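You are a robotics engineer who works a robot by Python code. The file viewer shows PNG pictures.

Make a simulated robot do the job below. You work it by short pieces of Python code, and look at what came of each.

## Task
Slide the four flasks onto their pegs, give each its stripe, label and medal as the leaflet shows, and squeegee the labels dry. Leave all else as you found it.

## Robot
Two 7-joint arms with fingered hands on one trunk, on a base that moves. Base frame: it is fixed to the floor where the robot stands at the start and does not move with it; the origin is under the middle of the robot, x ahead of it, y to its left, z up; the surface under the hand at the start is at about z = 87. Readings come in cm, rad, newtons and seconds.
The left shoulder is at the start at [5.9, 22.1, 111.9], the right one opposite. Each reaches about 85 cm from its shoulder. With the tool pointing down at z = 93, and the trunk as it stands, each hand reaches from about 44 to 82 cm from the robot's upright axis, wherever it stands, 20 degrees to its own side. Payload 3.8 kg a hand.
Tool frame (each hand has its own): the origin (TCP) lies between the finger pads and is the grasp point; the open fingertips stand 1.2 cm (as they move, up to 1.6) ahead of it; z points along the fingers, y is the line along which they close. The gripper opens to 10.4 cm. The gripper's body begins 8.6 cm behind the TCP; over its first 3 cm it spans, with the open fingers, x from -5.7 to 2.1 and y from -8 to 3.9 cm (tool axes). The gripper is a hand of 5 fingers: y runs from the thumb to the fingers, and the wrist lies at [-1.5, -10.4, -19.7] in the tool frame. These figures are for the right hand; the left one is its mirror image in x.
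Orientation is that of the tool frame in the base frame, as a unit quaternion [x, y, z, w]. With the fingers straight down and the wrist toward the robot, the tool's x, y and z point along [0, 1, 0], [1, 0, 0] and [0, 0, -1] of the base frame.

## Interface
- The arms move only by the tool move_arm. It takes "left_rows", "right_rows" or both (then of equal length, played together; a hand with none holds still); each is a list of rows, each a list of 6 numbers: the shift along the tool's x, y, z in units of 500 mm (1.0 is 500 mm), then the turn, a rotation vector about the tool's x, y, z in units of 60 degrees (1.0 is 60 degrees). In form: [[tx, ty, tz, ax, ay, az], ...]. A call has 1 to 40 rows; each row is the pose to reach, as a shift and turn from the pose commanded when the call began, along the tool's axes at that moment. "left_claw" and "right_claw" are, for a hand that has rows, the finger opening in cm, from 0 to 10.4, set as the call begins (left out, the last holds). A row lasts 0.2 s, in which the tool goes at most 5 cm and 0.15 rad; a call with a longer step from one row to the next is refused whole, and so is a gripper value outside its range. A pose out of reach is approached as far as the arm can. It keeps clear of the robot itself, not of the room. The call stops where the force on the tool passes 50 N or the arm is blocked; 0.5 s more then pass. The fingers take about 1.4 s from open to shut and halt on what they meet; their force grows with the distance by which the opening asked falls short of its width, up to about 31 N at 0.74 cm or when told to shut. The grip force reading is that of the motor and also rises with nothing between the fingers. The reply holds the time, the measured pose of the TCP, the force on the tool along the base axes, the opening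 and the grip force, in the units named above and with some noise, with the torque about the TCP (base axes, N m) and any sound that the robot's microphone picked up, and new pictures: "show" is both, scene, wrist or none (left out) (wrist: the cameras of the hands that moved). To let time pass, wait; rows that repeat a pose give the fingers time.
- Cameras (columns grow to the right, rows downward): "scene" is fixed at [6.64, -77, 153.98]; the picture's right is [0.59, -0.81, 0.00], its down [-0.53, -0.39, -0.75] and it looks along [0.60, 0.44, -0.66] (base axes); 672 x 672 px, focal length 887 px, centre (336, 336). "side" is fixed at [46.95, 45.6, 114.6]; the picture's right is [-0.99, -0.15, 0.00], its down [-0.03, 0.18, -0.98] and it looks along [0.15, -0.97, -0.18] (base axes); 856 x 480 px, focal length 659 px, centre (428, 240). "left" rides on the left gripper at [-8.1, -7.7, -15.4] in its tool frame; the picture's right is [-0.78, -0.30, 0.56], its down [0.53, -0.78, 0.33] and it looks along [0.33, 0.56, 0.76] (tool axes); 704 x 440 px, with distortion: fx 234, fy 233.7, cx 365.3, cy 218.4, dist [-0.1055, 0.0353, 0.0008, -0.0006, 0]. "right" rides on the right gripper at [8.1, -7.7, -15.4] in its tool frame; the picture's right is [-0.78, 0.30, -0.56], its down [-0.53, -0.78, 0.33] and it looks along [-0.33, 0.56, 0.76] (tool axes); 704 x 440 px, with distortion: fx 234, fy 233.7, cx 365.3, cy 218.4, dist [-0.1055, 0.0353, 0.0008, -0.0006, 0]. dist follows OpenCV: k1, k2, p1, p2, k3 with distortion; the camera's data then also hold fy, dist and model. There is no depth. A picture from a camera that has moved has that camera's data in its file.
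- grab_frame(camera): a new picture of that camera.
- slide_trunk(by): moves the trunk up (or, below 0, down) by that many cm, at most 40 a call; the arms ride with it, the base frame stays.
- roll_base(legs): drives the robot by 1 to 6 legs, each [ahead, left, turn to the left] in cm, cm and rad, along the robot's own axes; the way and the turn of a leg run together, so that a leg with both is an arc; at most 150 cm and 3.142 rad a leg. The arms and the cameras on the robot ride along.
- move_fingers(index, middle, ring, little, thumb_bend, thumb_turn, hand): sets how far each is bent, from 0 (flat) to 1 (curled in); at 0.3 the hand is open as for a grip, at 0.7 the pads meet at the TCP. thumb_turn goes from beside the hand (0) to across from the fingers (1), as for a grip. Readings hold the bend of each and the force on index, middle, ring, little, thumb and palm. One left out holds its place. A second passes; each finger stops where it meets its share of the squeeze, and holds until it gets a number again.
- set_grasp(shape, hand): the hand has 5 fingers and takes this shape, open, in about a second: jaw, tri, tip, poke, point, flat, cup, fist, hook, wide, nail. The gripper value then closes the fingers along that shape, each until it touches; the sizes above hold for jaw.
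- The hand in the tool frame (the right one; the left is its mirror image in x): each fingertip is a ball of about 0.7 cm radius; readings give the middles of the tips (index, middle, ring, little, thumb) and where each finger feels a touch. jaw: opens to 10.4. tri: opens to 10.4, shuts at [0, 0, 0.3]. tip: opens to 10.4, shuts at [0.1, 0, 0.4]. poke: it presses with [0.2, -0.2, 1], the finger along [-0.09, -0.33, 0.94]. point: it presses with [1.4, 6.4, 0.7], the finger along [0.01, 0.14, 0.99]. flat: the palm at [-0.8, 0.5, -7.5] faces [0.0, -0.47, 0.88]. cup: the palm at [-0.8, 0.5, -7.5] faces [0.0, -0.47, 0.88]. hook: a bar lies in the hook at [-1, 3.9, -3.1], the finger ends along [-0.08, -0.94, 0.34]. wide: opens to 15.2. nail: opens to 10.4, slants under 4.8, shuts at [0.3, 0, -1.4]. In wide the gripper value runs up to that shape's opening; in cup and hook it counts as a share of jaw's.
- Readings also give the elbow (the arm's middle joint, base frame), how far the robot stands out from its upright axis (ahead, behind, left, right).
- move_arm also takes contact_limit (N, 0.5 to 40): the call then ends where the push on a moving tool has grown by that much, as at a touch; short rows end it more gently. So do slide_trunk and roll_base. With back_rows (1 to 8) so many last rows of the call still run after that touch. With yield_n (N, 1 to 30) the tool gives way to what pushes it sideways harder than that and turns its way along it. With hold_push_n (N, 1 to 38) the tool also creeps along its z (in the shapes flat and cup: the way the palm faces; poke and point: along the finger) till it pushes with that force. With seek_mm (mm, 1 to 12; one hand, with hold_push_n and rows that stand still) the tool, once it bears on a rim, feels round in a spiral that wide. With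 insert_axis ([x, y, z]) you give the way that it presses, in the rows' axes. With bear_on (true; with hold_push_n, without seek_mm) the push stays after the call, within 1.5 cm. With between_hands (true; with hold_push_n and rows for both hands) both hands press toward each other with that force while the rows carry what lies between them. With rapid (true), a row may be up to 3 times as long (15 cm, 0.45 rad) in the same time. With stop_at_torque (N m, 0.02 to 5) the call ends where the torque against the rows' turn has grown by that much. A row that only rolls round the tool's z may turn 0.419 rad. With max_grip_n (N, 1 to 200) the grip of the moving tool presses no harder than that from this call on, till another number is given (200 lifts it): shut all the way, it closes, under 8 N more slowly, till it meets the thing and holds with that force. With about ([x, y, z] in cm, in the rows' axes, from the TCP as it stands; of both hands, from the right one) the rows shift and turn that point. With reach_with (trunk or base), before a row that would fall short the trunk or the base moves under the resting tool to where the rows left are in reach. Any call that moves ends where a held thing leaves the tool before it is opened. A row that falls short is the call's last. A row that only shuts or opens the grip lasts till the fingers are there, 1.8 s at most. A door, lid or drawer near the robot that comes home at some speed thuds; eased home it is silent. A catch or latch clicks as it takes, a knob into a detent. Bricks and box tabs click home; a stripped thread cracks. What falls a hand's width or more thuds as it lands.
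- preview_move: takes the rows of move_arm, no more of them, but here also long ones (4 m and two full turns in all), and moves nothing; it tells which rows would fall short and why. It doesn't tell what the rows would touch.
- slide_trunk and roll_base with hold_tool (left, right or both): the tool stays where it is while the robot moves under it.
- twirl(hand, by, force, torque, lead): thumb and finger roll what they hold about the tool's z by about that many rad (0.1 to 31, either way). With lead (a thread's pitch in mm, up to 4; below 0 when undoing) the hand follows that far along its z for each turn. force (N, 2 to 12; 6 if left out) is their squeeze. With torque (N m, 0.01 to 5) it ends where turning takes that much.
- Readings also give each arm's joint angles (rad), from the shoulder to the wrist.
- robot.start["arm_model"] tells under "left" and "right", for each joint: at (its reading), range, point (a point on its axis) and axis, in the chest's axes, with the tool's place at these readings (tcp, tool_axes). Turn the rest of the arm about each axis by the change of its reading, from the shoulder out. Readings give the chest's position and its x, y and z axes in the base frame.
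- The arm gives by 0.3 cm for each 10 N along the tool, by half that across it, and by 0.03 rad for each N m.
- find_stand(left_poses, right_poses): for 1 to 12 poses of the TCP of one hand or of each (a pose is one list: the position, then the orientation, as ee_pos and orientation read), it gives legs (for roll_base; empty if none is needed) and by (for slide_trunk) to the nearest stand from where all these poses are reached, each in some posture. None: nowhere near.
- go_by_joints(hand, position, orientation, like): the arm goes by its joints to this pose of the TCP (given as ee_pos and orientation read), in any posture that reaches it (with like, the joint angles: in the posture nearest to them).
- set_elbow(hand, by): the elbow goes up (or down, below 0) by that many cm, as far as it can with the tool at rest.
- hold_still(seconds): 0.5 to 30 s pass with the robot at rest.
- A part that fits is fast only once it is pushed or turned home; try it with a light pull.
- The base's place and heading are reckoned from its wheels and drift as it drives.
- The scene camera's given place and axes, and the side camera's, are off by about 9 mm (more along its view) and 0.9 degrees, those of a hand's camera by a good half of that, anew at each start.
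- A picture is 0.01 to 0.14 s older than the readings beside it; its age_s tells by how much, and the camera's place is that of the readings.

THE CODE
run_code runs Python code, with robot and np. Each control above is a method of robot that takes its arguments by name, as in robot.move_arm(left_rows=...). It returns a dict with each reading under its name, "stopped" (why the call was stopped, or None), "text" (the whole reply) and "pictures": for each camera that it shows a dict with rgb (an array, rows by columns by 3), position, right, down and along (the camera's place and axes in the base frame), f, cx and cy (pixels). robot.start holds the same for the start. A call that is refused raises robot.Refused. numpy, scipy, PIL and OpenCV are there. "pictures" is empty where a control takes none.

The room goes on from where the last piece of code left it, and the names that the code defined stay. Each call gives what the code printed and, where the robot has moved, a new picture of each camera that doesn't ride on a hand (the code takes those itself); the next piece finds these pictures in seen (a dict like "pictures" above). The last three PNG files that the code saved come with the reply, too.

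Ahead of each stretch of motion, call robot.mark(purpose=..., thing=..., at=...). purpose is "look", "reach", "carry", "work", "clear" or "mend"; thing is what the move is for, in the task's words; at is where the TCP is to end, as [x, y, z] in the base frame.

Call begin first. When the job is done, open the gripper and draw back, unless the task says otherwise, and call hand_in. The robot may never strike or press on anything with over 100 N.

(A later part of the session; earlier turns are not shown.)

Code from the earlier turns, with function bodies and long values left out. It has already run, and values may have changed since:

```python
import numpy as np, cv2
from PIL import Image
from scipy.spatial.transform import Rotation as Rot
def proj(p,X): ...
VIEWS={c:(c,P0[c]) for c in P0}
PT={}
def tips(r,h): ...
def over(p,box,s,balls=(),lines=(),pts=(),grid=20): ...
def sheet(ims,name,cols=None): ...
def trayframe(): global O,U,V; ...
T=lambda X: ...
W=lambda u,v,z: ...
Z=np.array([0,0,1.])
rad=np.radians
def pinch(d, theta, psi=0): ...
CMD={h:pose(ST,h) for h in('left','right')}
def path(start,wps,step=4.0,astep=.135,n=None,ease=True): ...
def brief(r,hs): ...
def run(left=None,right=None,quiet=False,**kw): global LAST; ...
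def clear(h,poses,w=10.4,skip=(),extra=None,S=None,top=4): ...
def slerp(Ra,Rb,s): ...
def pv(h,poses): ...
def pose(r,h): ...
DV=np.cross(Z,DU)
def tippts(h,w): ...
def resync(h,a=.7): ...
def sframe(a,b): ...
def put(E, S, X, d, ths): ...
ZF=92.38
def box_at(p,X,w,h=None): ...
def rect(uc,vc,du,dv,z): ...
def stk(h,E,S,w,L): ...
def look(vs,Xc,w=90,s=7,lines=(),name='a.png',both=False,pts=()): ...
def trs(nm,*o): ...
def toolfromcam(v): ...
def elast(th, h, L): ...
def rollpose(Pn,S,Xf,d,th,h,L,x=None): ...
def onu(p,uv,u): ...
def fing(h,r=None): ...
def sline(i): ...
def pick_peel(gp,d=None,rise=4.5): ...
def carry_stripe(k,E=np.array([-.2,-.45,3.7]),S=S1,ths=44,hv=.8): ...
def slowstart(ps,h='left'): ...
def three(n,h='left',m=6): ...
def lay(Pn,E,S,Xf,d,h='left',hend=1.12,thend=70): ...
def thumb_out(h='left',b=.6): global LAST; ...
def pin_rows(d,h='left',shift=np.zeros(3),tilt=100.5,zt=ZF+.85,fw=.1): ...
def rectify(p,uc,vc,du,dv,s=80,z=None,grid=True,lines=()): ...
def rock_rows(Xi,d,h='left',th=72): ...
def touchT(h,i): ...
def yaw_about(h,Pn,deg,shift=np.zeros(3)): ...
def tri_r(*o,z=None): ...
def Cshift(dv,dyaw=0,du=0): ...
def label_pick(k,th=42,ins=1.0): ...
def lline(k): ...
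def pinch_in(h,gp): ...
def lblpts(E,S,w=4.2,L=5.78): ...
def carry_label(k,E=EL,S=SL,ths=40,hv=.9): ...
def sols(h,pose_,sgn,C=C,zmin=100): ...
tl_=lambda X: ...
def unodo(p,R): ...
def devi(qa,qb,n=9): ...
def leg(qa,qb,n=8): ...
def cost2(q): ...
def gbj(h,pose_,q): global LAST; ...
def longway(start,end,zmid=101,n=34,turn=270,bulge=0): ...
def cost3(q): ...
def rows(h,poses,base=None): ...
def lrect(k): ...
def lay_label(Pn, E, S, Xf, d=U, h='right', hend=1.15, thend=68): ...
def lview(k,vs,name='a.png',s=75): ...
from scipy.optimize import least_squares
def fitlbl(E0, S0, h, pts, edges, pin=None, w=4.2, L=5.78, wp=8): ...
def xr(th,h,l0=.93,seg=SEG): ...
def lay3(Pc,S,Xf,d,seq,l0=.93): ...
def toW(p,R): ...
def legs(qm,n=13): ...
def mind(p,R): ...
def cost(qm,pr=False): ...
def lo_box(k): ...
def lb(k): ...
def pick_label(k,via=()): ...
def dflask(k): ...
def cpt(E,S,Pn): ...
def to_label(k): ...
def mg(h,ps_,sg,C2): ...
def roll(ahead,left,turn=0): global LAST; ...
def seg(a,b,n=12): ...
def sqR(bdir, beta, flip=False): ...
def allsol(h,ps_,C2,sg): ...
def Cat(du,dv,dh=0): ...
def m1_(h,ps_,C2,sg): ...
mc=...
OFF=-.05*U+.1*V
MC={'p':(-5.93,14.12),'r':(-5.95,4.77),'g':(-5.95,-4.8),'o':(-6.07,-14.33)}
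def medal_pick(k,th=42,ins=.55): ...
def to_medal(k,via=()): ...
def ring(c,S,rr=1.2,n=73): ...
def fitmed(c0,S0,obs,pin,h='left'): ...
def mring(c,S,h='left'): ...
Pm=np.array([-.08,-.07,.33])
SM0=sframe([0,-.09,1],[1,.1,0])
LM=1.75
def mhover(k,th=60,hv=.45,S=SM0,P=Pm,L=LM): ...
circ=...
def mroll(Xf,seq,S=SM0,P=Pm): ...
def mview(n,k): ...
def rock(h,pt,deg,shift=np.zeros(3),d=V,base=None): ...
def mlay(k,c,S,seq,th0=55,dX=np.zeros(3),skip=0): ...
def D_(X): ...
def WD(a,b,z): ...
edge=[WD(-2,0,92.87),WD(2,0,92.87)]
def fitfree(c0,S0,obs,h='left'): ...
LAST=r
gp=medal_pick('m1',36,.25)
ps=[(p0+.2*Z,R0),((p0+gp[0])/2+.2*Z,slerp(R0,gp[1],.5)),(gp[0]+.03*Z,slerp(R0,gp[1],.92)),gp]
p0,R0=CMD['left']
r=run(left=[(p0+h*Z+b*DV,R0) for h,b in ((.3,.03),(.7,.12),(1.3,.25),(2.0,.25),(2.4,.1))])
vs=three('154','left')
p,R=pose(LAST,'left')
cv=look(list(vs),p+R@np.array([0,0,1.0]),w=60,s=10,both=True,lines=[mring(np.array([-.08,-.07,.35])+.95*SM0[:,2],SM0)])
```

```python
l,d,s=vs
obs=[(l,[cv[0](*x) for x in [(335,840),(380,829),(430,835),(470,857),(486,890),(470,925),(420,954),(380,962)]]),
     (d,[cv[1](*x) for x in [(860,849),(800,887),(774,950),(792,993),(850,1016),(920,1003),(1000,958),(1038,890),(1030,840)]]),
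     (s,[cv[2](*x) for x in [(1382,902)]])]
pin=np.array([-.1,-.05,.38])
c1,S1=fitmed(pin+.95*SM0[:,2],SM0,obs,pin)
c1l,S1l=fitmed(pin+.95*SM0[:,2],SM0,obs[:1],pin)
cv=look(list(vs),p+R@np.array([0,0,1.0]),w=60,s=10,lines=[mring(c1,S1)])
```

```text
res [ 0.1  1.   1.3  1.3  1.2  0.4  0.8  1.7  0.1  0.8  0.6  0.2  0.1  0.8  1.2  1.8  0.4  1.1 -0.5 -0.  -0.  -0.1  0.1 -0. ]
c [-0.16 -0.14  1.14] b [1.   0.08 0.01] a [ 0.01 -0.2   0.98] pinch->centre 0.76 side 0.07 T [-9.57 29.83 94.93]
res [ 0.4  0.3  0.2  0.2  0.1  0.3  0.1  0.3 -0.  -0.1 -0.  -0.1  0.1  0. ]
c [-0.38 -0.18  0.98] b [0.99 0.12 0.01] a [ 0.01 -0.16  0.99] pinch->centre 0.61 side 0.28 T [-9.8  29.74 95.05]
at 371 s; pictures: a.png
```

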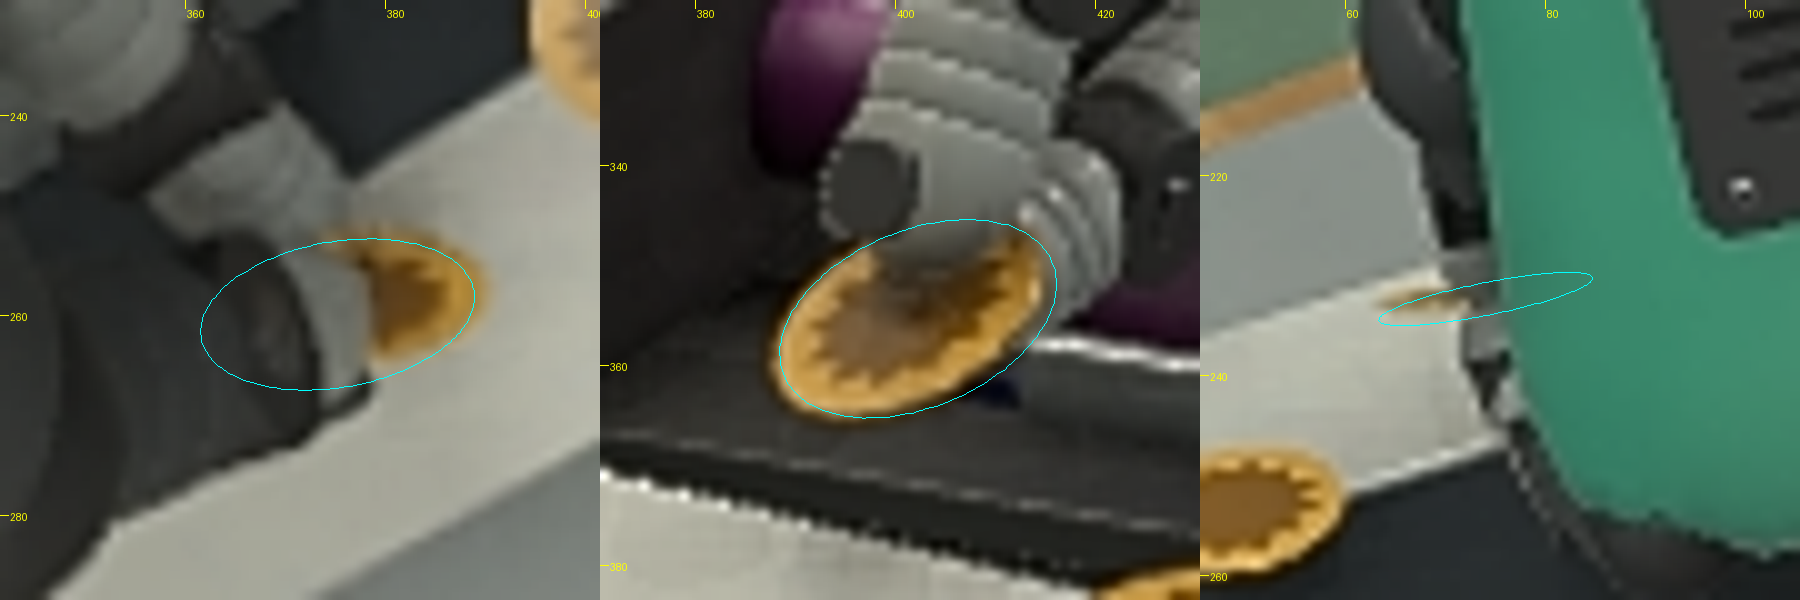

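```python
t=tips(LAST,'left'); Xc=p+R@np.array([0,0,.7])
ims=[over(q,box_at(q,Xc,50),12,balls=[(t[0],.7),(t[4],.7)],lines=[mring(c1,S1)]) for q in vs]
sheet(ims,'a.png',3)
print(SM0,Pm,LM)
print([k for k in VIEWS][-70:])
```

```text
[[ 1.   -0.1   0.  ]
 [ 0.1   0.99 -0.09]
 [ 0.01  0.09  1.  ]] [-0.08 -0.07  0.33] 1.75
['s131', 'l132', 'd132', 's132', 'l133', 'd133', 's133', 'l134', 'd134', 's134', 'l135', 'd135', 's135', 'l136', 'd136', 's136', 'l137', 'd137', 's137', 'l138', 'd138', 's138', 'l139', 'd139', 's139', 'l140', 'd140', 's140', 'l141', 'd141', 's141', 'l142', 'd142', 's142', 'l143', 'd143', 's143', 'l144', 'd144', 's144', 'l145', 'd145', 's145', 'l146', 'd146', 's146', 'l147', 'd147', 's147', 'l148', 'd148', 's148', 'l149', 'd149', 's149', 'l150', 'd150', 's150', 'l151', 'd151', 's151', 'l152', 'd152', 's152', 'l153', 'd153', 's153', 'l154', 'd154', 's154']
at 371 s; pictures: a.png
```

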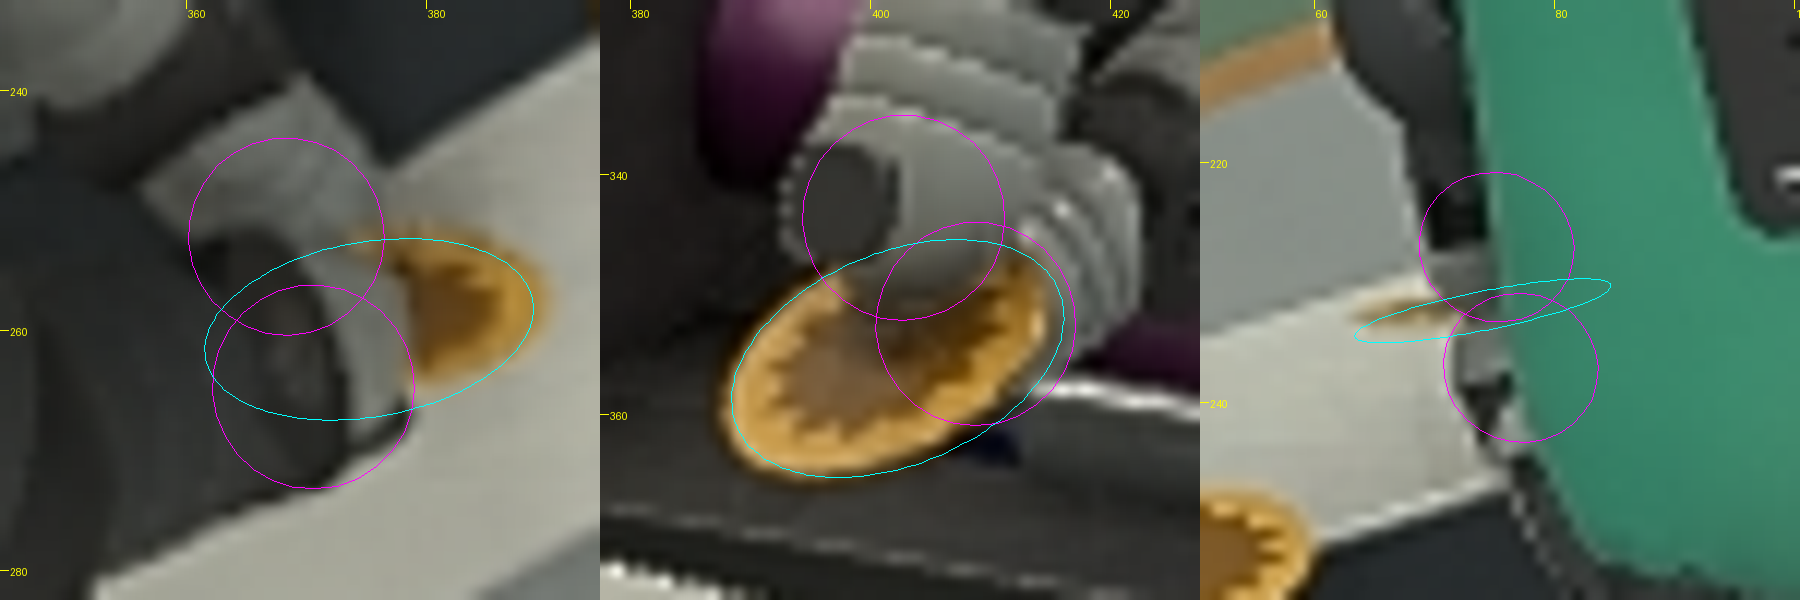

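```python
rr=robot.grab_frame(camera='left'); print([k for k in rr.keys()][:40])
```

```text
['stopped', 'text', 'taken', 'pictures']
at 371 s; pictures: none, as the robot has not moved
```

```python
P_=np.array([robot.grab_frame(camera='left')['pictures']['left']['position'] for _ in range(8)]); print(P_.round(2)); print(rr['text'][:600])
print(VIEWS['l154'][1]['position'], pose(LAST,'left')[0], CMD['left'][0])
print(np.array(LAST['left_ee_pos'])+Rot.from_quat(LAST['left_orientation']).as_matrix()@np.array([-8.1,-7.7,-15.4]))
```

```text
[[ 46.95 -10.9  110.8 ]
 [ 46.95 -10.9  110.8 ]
 [ 46.95 -10.9  110.8 ]
 [ 46.95 -10.9  110.8 ]
 [ 46.95 -10.9  110.8 ]
 [ 46.95 -10.9  110.8 ]
 [ 46.95 -10.9  110.8 ]
 [ 46.95 -10.9  110.8 ]]
taken
[ 46.95 -10.9  110.8 ] [57.54 -6.79 95.48] [57.5  -6.86 95.61]
[ 47.12 -10.8  110.74]
at 371 s; pictures: none, as the robot has not moved
```

```python
def fit2(c0,S0,obs,pin,pR,sig=(.12,.1,.1)):
    p,R=pR
    def mk(x): return c0+x[:3],S0@Rot.from_rotvec([x[3],0,x[4]]).as_matrix()
    def res(x):
        c,S=mk(x); Xw=p+ring(c,S,n=361)@R.T; o=[]
        for i,(pic,uvs) in enumerate(obs):
            dx=x[5+3*i:8+3*i]; q=proj(pic,Xw+dx)
            for uv in uvs: o.append(np.linalg.norm(q-np.array(uv).ravel(),axis=1).min()/.6)
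            o+=list(dx/sig[i])
        if pin is not None: o.append((pin-c)@S[:,1]/.06)
        o+=list(x[:3]*.5)+list(x[3:5]*1.); return np.array(o)
    s=least_squares(res,np.zeros(5+3*len(obs)),x_scale=.1,diff_step=None); c,S=mk(s.x); print('rms',np.sqrt(np.mean(s.fun**2)).round(2),'dx',s.x[5:].round(2))
    print('c',c.round(2),'b',S[:,0].round(2),'a',S[:,2].round(2),'T',T(p+R@c).round(2),'tilt',np.degrees(np.arcsin(-(R@S[:,2])[2])).round(1),'roll',np.degrees(np.arcsin((R@S[:,0])[2])).round(1))
    if pin is not None: print('pinch->centre',((c-pin)@S[:,2]).round(2),'side',((pin-c)@S[:,0]).round(2))
    return c,S
c1,S1=fit2(pin+.9*SM0[:,2],SM0,obs,pin,CMD['left'])
c1b,S1b=fit2(pin+.9*SM0[:,2],SM0,obs,pin,pose(LAST,'left'))
```

```text
rms 0.46 dx [-0.13 -0.05 -0.1   0.07  0.01 -0.01 -0.   -0.   -0.  ]
c [-0.18 -0.19  1.3 ] b [0.99 0.13 0.01] a [ 0.01 -0.17  0.98] T [-9.6  29.9  94.99] tilt 26.0 roll -6.3
pinch->centre 0.93 side 0.09
rms 0.44 dx [-0.12 -0.03 -0.09  0.07 -0.    0.02  0.01  0.01  0.02]
c [-0.19 -0.2   1.17] b [0.99 0.13 0.01] a [ 0.01 -0.18  0.98] T [-9.59 29.88 94.95] tilt 25.7 roll -6.4
pinch->centre 0.8 side 0.09
at 371 s; pictures: none, as the robot has not moved
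```

```python
import time
IXo=np.array([-.55,2.6,.42])
def ipose(k,th,dv=-1.8,h=.8,IX=IXo,d=V,du=0.):
    R=pinch(d,th); X=W(MC[k][0],MC[k][1],ZF+h)+OFF+d*dv+du*np.cross(d,Z); return (X-R@IX,R)
for k in 'prgo':
    ps=path(CMD['left'],[ipose(k,70,h=3),ipose(k,95,h=1.3),ipose(k,110),ipose(k,120),ipose(k,130)],step=12,astep=.2,ease=False)
    print(k,len(ps),pv('left',ps)[:400])
```

```text
p 9 left hand would fall short: row 9 (row 9: joint 6 at its end (1 is at the shoulder); short by 0.2 cm and 0.07 rad; the last pose is in reach with the trunk moved by -10.0 cm; with reach_with the robot looks for a place from which the rows are in reach)
r 9 every row is in reach
g 9 every row is in reach
o 10 every row is in reach
at 371 s; pictures: scene, side
```

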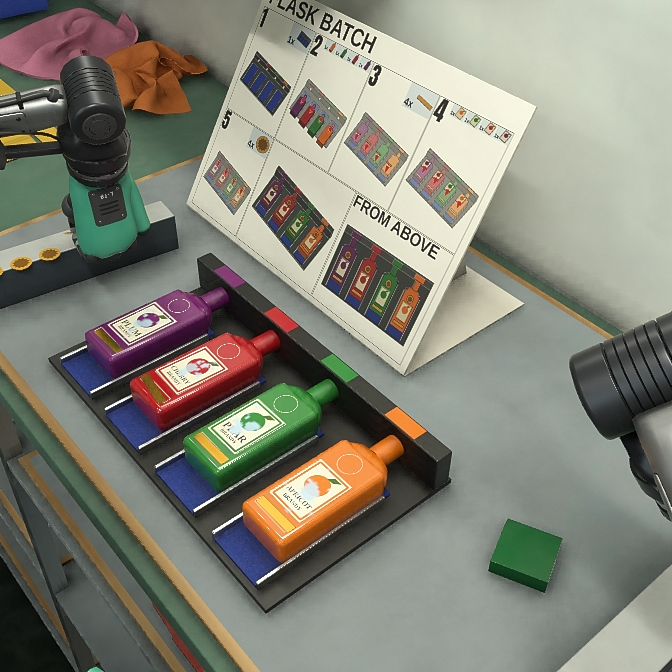

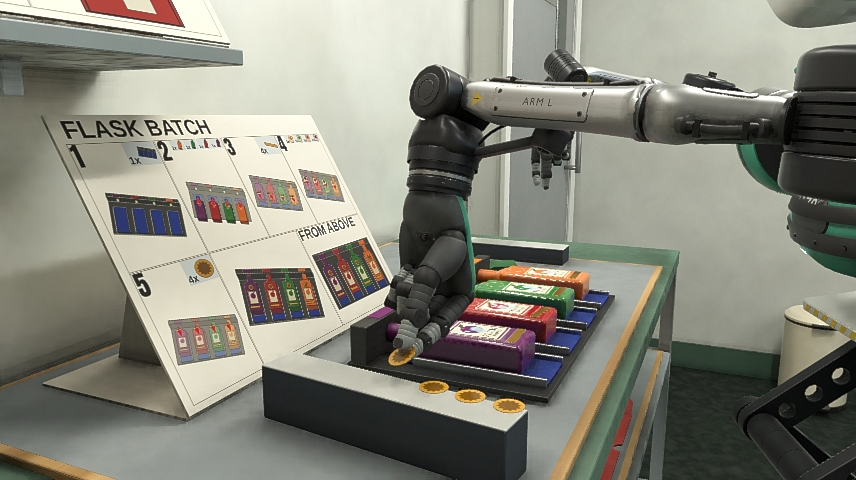

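```python
from scipy.optimize import brentq
def mgeo(th,h,e=13,m0=35,rho=.63):
    al=rad(th+e-m0); s=(h+rho*np.cos(al))/2.4
    ph=np.arcsin(min(s,1))
    if ph<=al: return np.degrees(ph),rho*np.sin(al)+2.4*np.cos(ph),np.degrees(al)
    f=lambda ph:(2.4-rho*(ph-al))*np.sin(ph)-rho*np.cos(ph)-h
    ph=brentq(f,al,rad(75)); return np.degrees(ph),rho*np.sin(ph)+(2.4-rho*(ph-al))*np.cos(ph),np.degrees(al)
for th,h in ((45,1.15),(55,1.05),(70,.95),(85,.9),(100,.88),(116,.85),(125,.85)): print(th,h,np.round(mgeo(th,h),2))
hv=ipose('p',45,dv=1.2-1.85,h=2.0)
ps=path(CMD['left'],[(CMD['left'][0]*.5+hv[0]*.5+1.0*Z,slerp(CMD['left'][1],hv[1],.5)),hv],step=3.4)
clear('left',ps,w=0); print(T(hv[0]),len(ps))
robot.mark(purpose='carry',thing='medal',at=list(np.round(hv[0],1)))
r=run(left=ps); fing('left')
vs=three('155','left'); p,R=CMD['left']
cv=look(list(vs),p+R@np.array([0,0.7,1.2]),w=75,s=8,lines=[mring(c1,S1),circ('p')])
```

```text
45 1.15 [47.69  1.9  23.  ]
55 1.05 [41.28  2.15 33.  ]
70 0.95 [34.85  2.44 48.  ]
85 0.9 [29.62  2.65 63.  ]
100 0.88 [24.91  2.79 78.  ]
116 0.85 [19.62  2.89 94.  ]
125 0.85 [ 17.16   2.91 103.  ]
clear left 6 rows [(2.69, 'fp', 5, (1.1, 0.7, 0.4)), (3.01, 'disp', 0, (1.1, 0.7, 0.4)), (3.25, 'np', 5, (1.1, 0.7, 0.4)), (3.36, 'wall', 5, (2.8, 0.7, 0.0))]
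[-5.43 15.11 96.52] 6
left T [-5.49 15.09 96.4 ] dcmd [-0.06 -0.01 -0.12] ang 0.09 F [0.4, -0.1, 0.0] Tq [0.01, 0.0, 0.02] w 0.0 g 6.1 ff [5.0, 0.1, 0.0, 0.1, 5.2, 0.1] q [ 1.79  0.44 -1.49  1.27  1.46 -1.76 -1.08]
clock 373.1 stopped None []
[0.7, 1.0, 1.0, 1.0, 0.7, 1.0] ix [-0.17, 0.49, 0.39] th [0.01, -0.64, 0.35] touch [[-0.09, 0.1, 0.26], None, None, None, [-0.09, -0.05, 0.43]] T ix [-5.66 15.02 95.78] T th [-5.48 15.79 96.6 ]
at 373 s; pictures: scene, side, a.png
```

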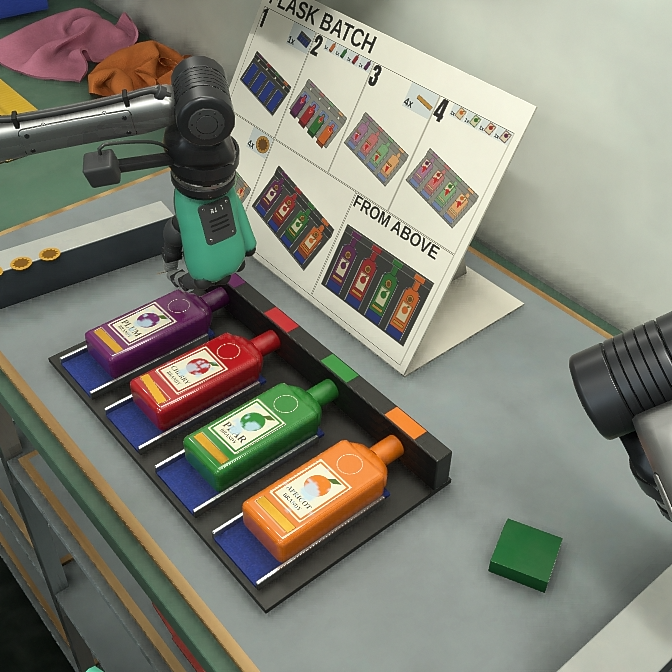

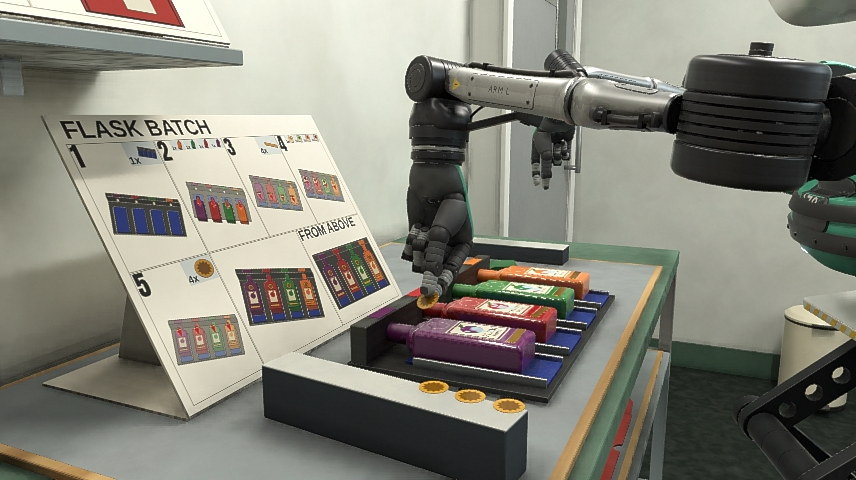

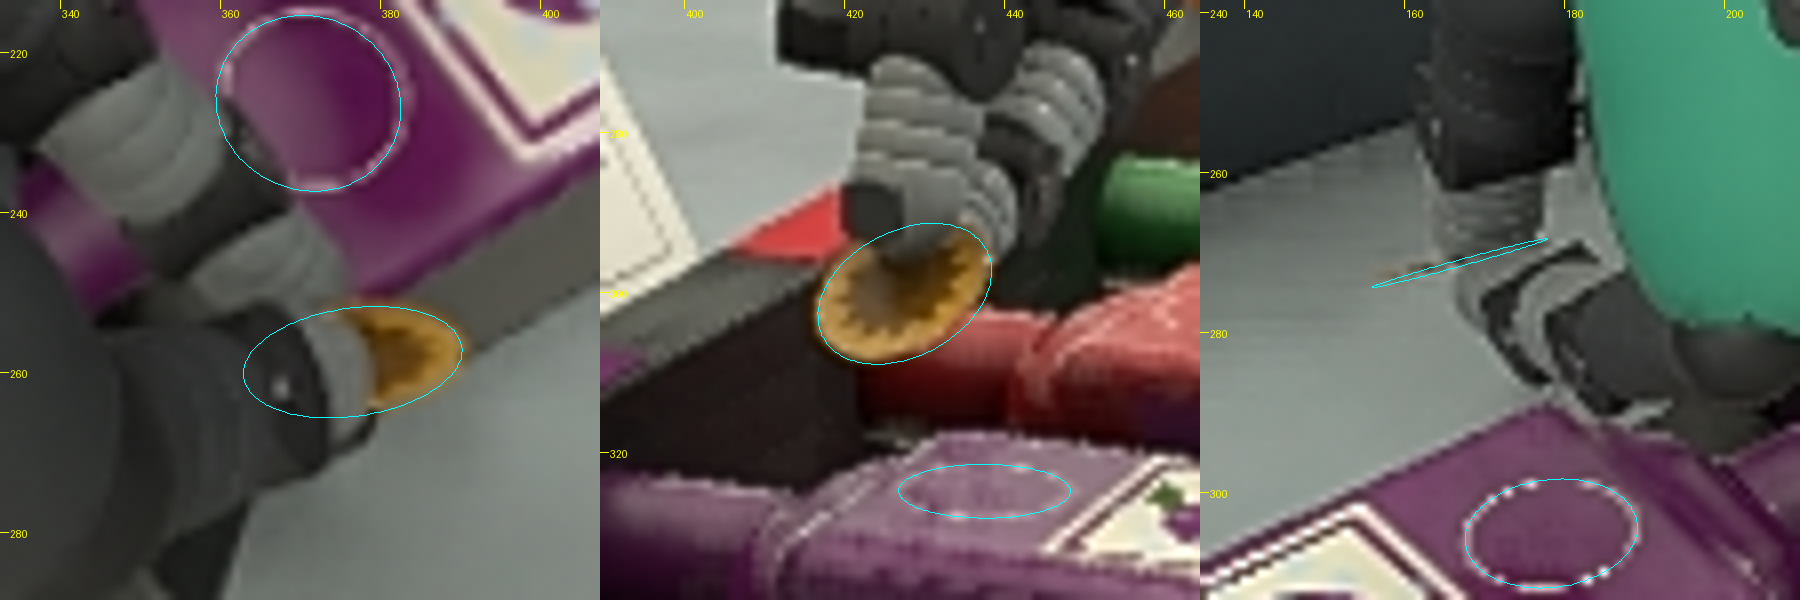

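```python
IXs=np.array([-.17,.49,.39])
a=ipose('p',45,dv=1.2-2.06,h=1.05,IX=IXs)
robot.mark(purpose='carry',thing='medal',at=list(np.round(a[0],1)))
r=run(left=path(CMD['left'],[a],step=1.3)); fing('left')
vs=three('156','left'); p,R=CMD['left']
cv=look(list(vs),p+R@np.array([0,0.3,1.2]),w=60,s=10,lines=[mring(c1,S1),circ('p')],both=True)
print(T(p+R@(c1+1.2*S1[:,2])),MC['p'])
```

```text
left T [-5.93 13.52 94.17] dcmd [-0.09  0.12  0.12] ang 0.09 F [-0.1, 0.6, -0.4] Tq [-0.02, -0.03, 0.02] w 0.0 g 6.3 ff [5.2, 0.0, 0.0, 0.1, 5.4, 0.0] q [ 1.75  0.44 -1.49  1.32  1.44 -1.73 -1.03]
clock 374.7 stopped None []
[0.7, 1.0, 1.0, 1.0, 0.7, 1.0] ix [-0.17, 0.49, 0.39] th [-0.11, -0.57, 0.29] touch [[-0.24, 0.16, 0.31], None, None, None, [-0.17, 0.02, 0.39]] T ix [-6.1  13.45 93.55] T th [-6.04 14.13 94.37]
[-5.98 15.47 92.58] (-5.93, 14.12)
at 375 s; pictures: scene, side, a.png
```

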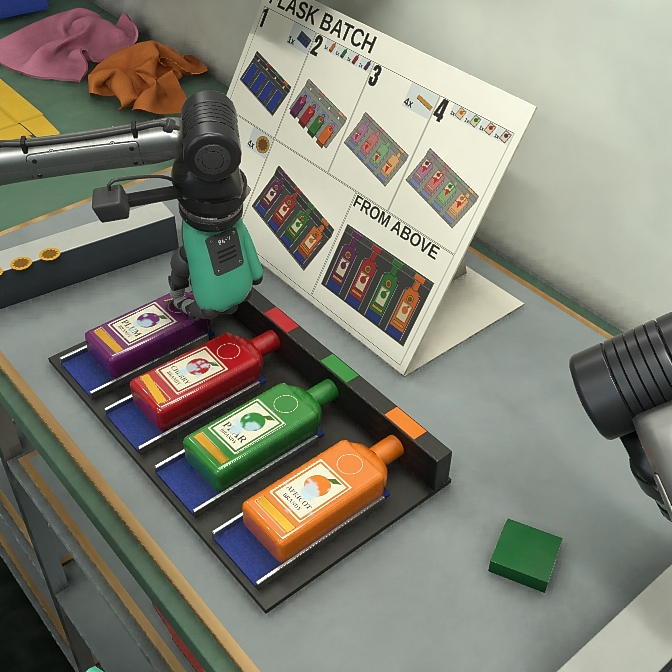

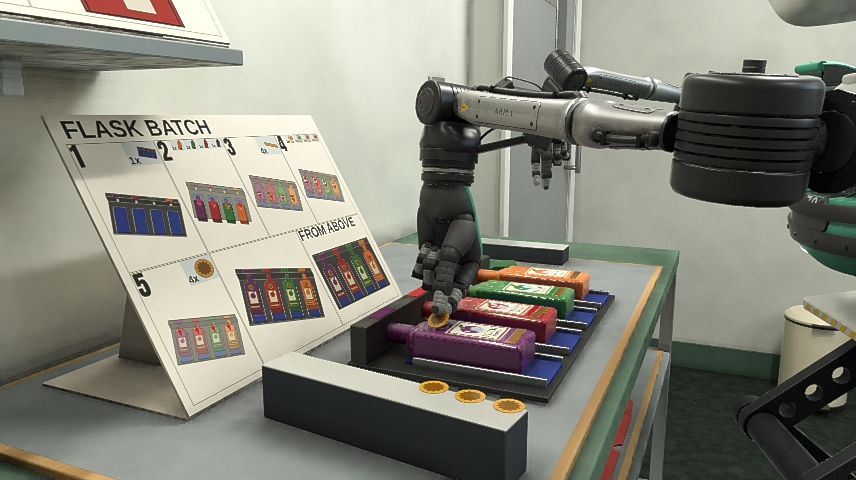

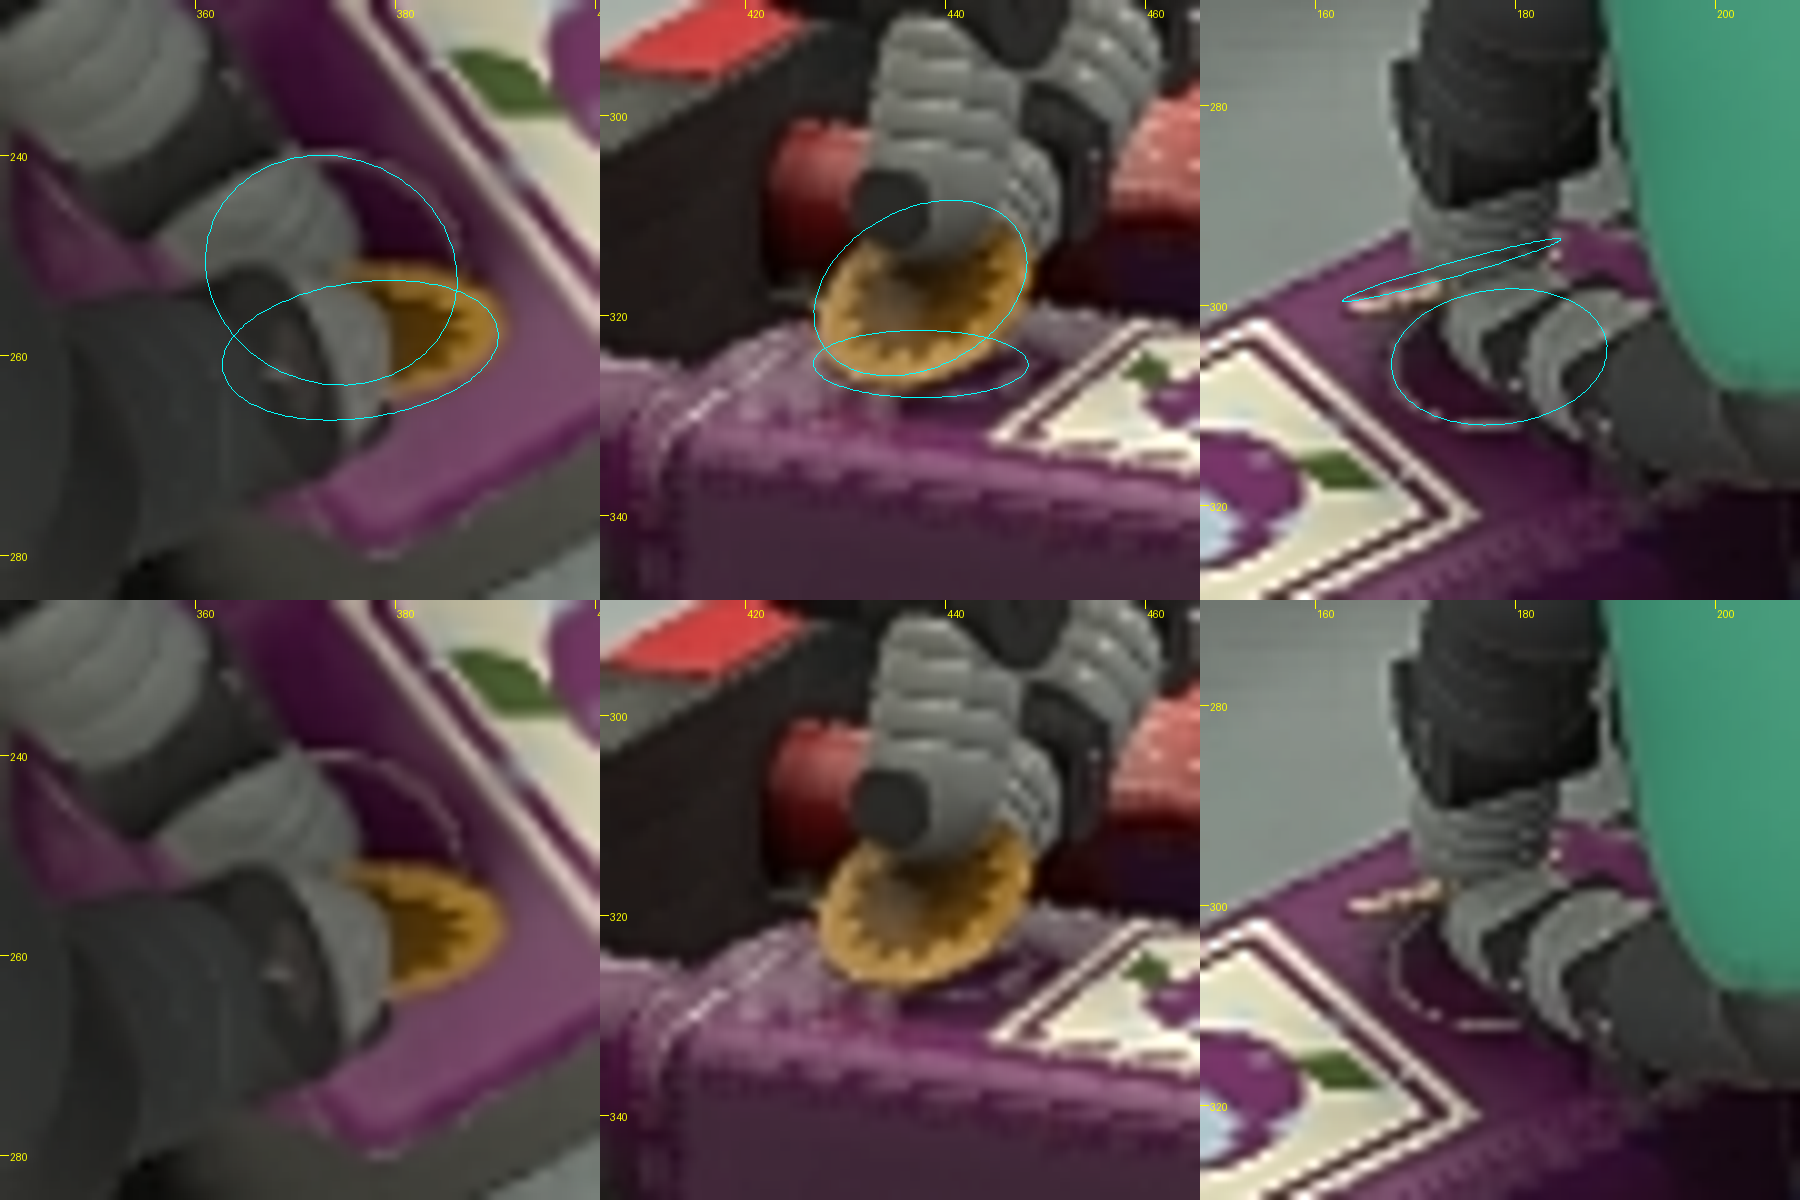

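```python
b=ipose('p',45,dv=1.2-1.95,h=1.45); p0,R0=CMD['left']
robot.mark(purpose='carry',thing='medal',at=list(np.round(b[0],1)))
r=run(left=[(p0+(b[0]-p0)*k,b[1]) for k in (.5,.88,1)],left_claw=3.7); fing('left')
vs=three('157','left'); p,R=CMD['left']
cv=look(list(vs),W(-5.93,14.4,93.2),w=60,s=10,lines=[circ('p')],both=True)
```

```text
left T [-5.44 15.32 96.08] dcmd [0.07 0.3  0.11] ang 0.09 F [-0.5, 1.3, -0.3] Tq [0.01, 0.01, 0.01] w 2.83 g 0.1 ff [0.9, 0.0, 0.0, 0.0, 0.0, 0.1] q [ 1.78  0.44 -1.48  1.27  1.45 -1.75 -1.09]
clock 375.8 stopped None []
[0.57, 0.97, 0.99, 1.0, 0.62, 1.0] ix [0.02, 2.39, 0.25] th [0.08, -2.12, 0.28] touch [[-0.03, 1.84, 0.15], None, None, None, None] T ix [-5.42 13.81 94.21] T th [-5.36 17.02 97.38]
at 377 s; pictures: scene, side, a.png
```

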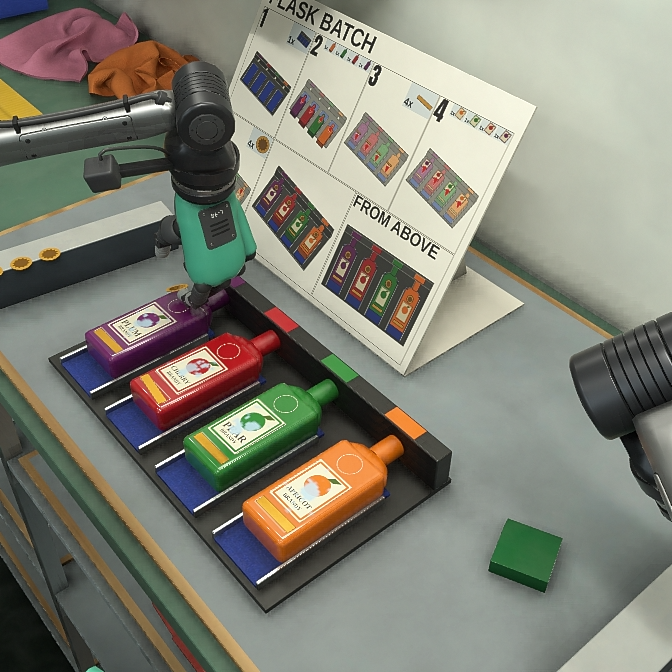

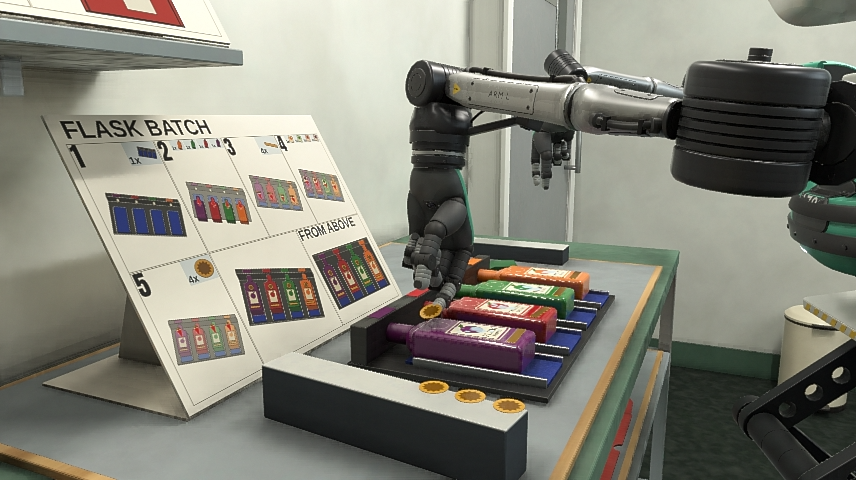

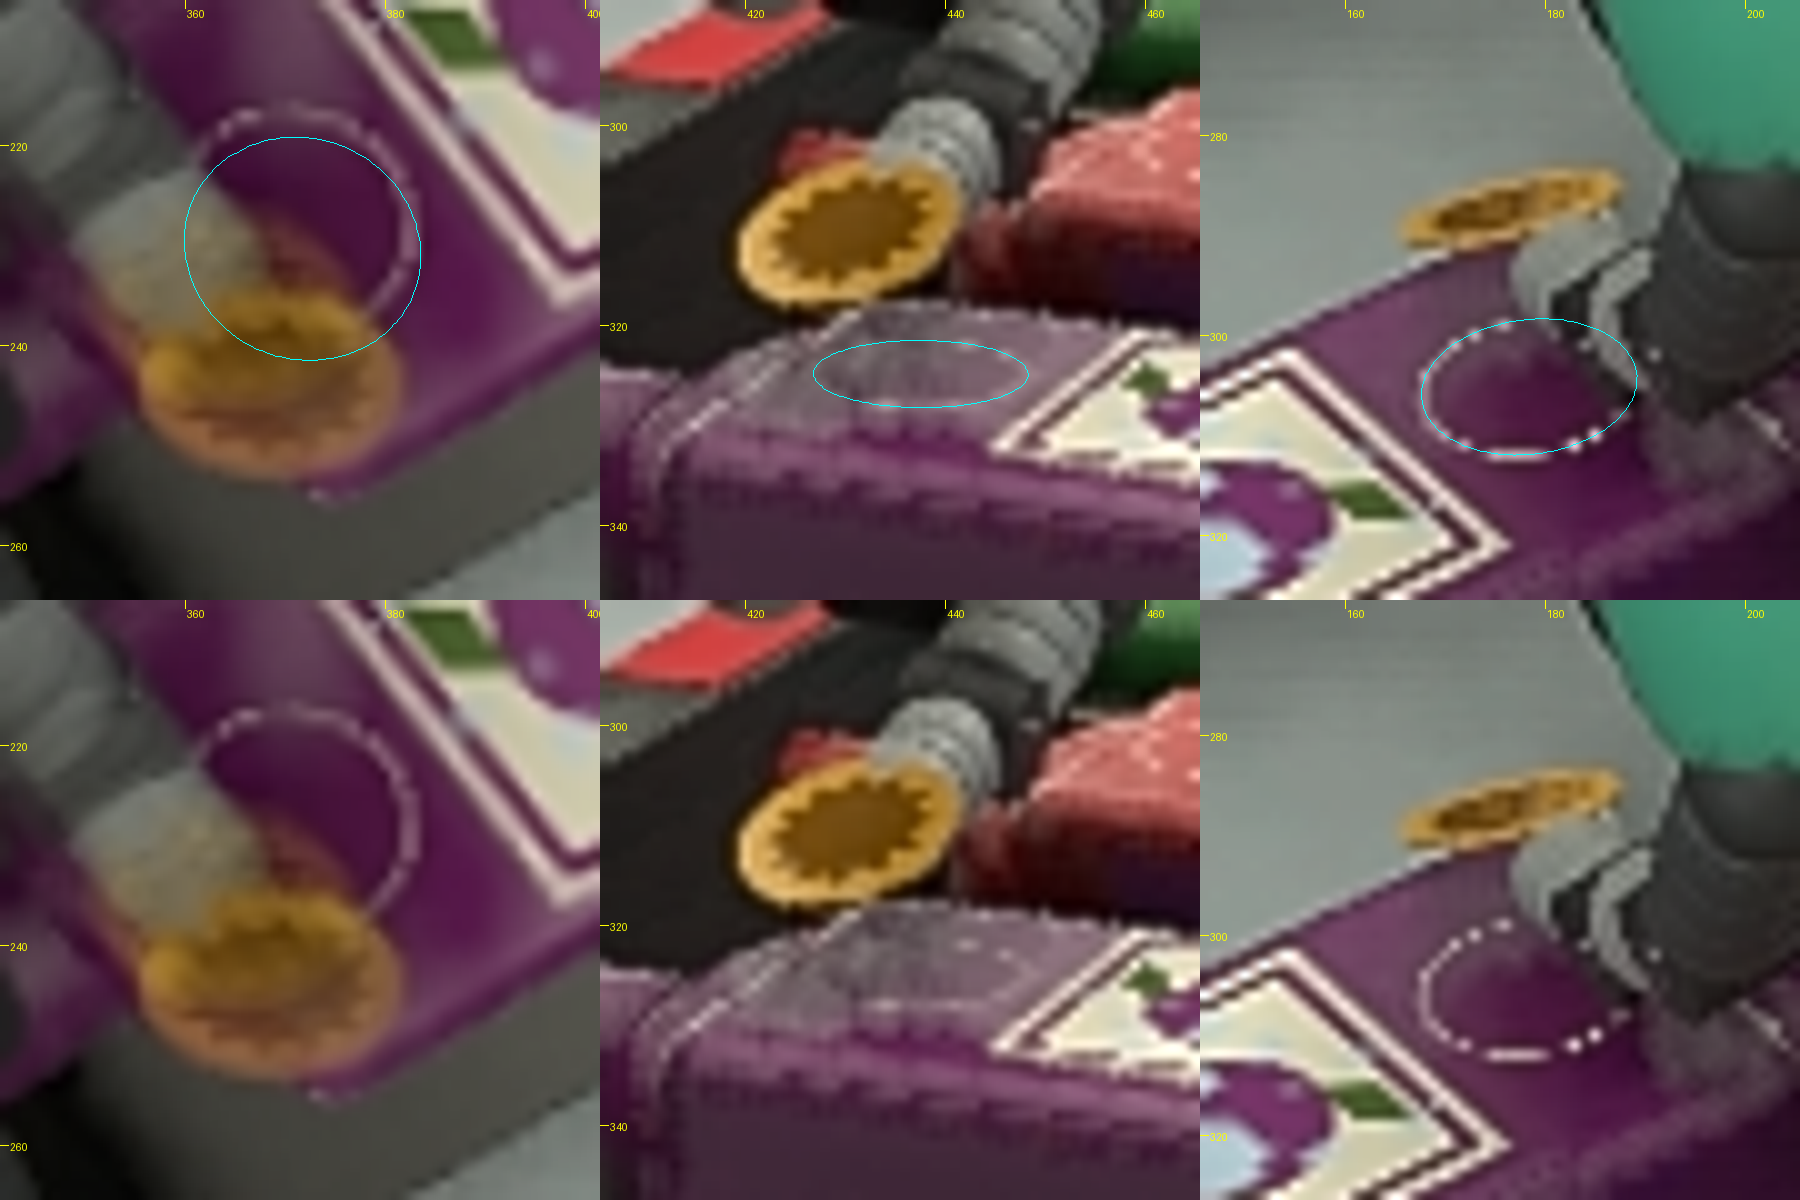

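```python
fr=[robot.grab_frame(camera='left')['pictures']['left'] for _ in range(4)]
sheet([Image.fromarray(f['rgb'][200:270,335:405]).resize((420,420),Image.BICUBIC) for f in fr],'b.png')
vs=three('158','left',m=4)
cv=look(list(vs),W(-5.93,14.4,93.6),w=60,s=10,lines=[circ('p')],both=True)
```

```text
at 377 s; pictures: b.png, a.png
```

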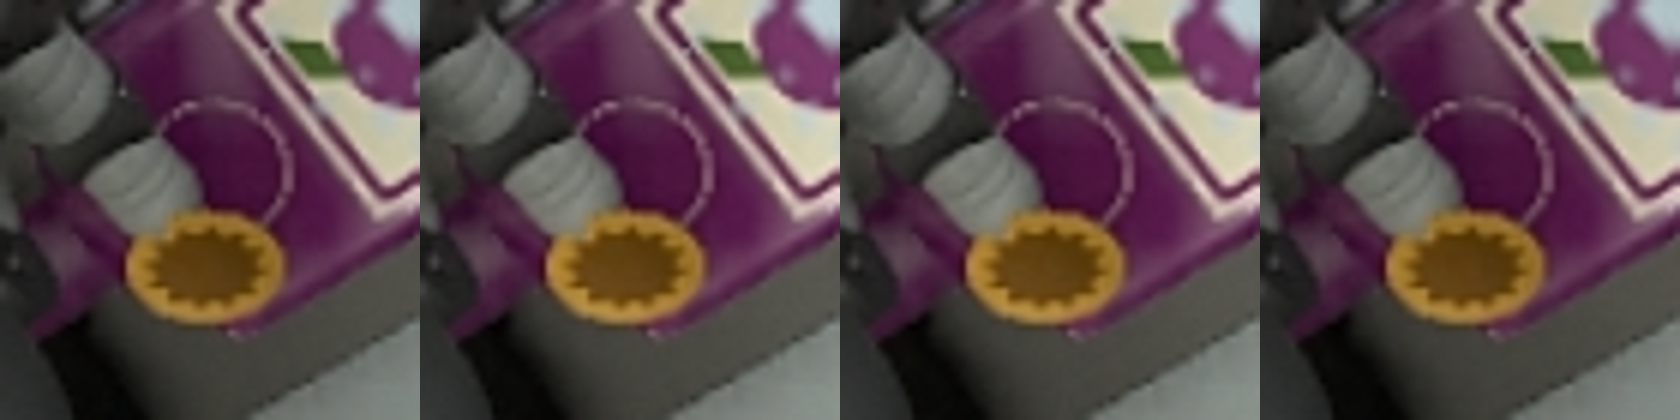

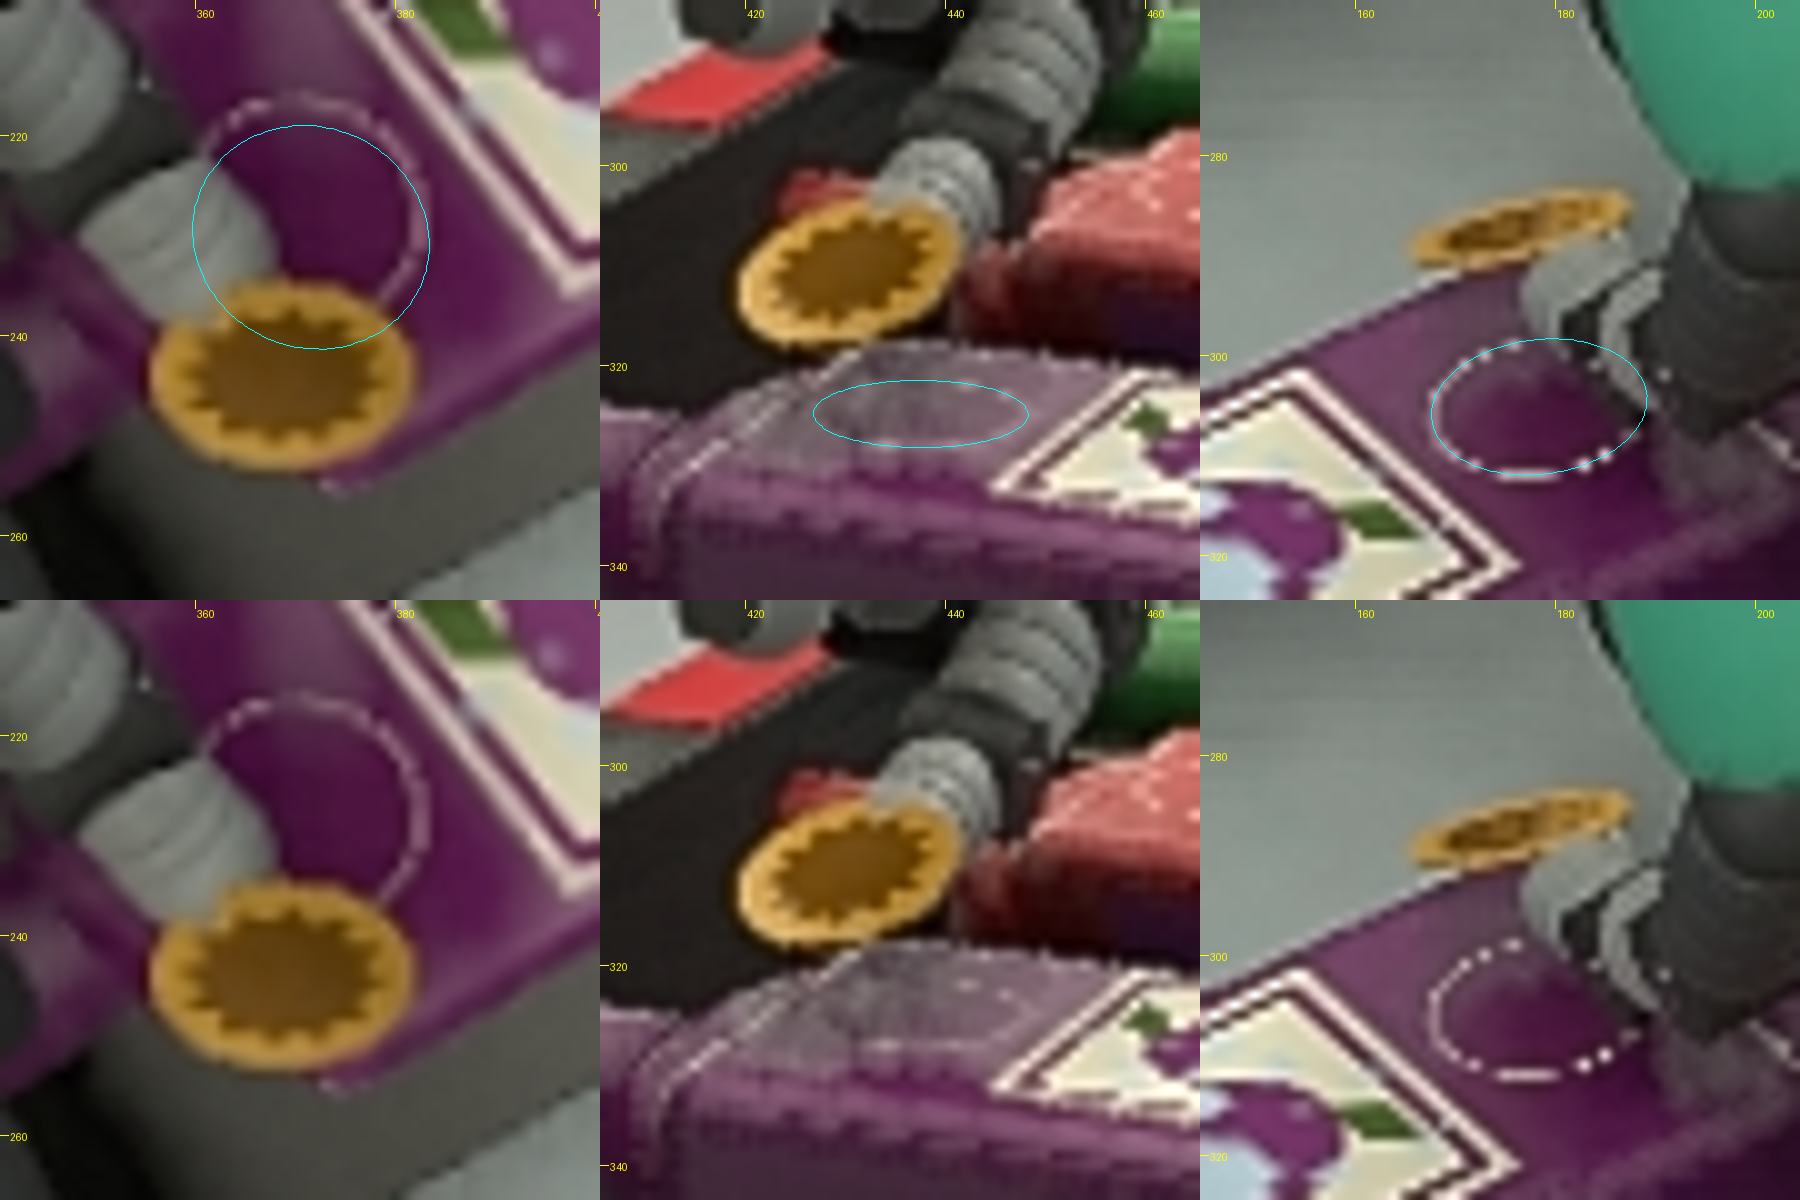

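```python
robot.mark(purpose='carry',thing='medal',at=list(np.round(CMD['left'][0],1)))
r=robot.move_fingers(thumb_bend=.8,hand='left'); LAST=r; fing('left'); brief(r,['left'])
vs=three('159','left',m=4)
cv=look(list(vs),W(-5.93,14.4,94.2),w=60,s=10,lines=[circ('p')],both=True)
```

```text
[0.56, 0.93, 0.95, 0.96, 0.8, 1.0] ix [0.03, 2.39, 0.43] th [-0.25, -0.2, -0.14] touch [[0.0, 1.83, 0.22], None, None, None, None] T ix [-5.51 13.78 94.12] T th [-5.79 15.21 96.35]
left T [-5.54 15.17 96.11] dcmd [-0.07  0.18  0.14] ang 0.09 F [0.1, -0.1, -0.5] Tq [0.0, -0.03, 0.07] w 1.22 g 0.3 ff [0.9, 0.1, 0.1, 0.0, 0.0, 0.0] q [ 1.78  0.45 -1.48  1.27  1.45 -1.75 -1.08]
clock 378.4 stopped None []
at 378 s; pictures: scene, side, a.png
```

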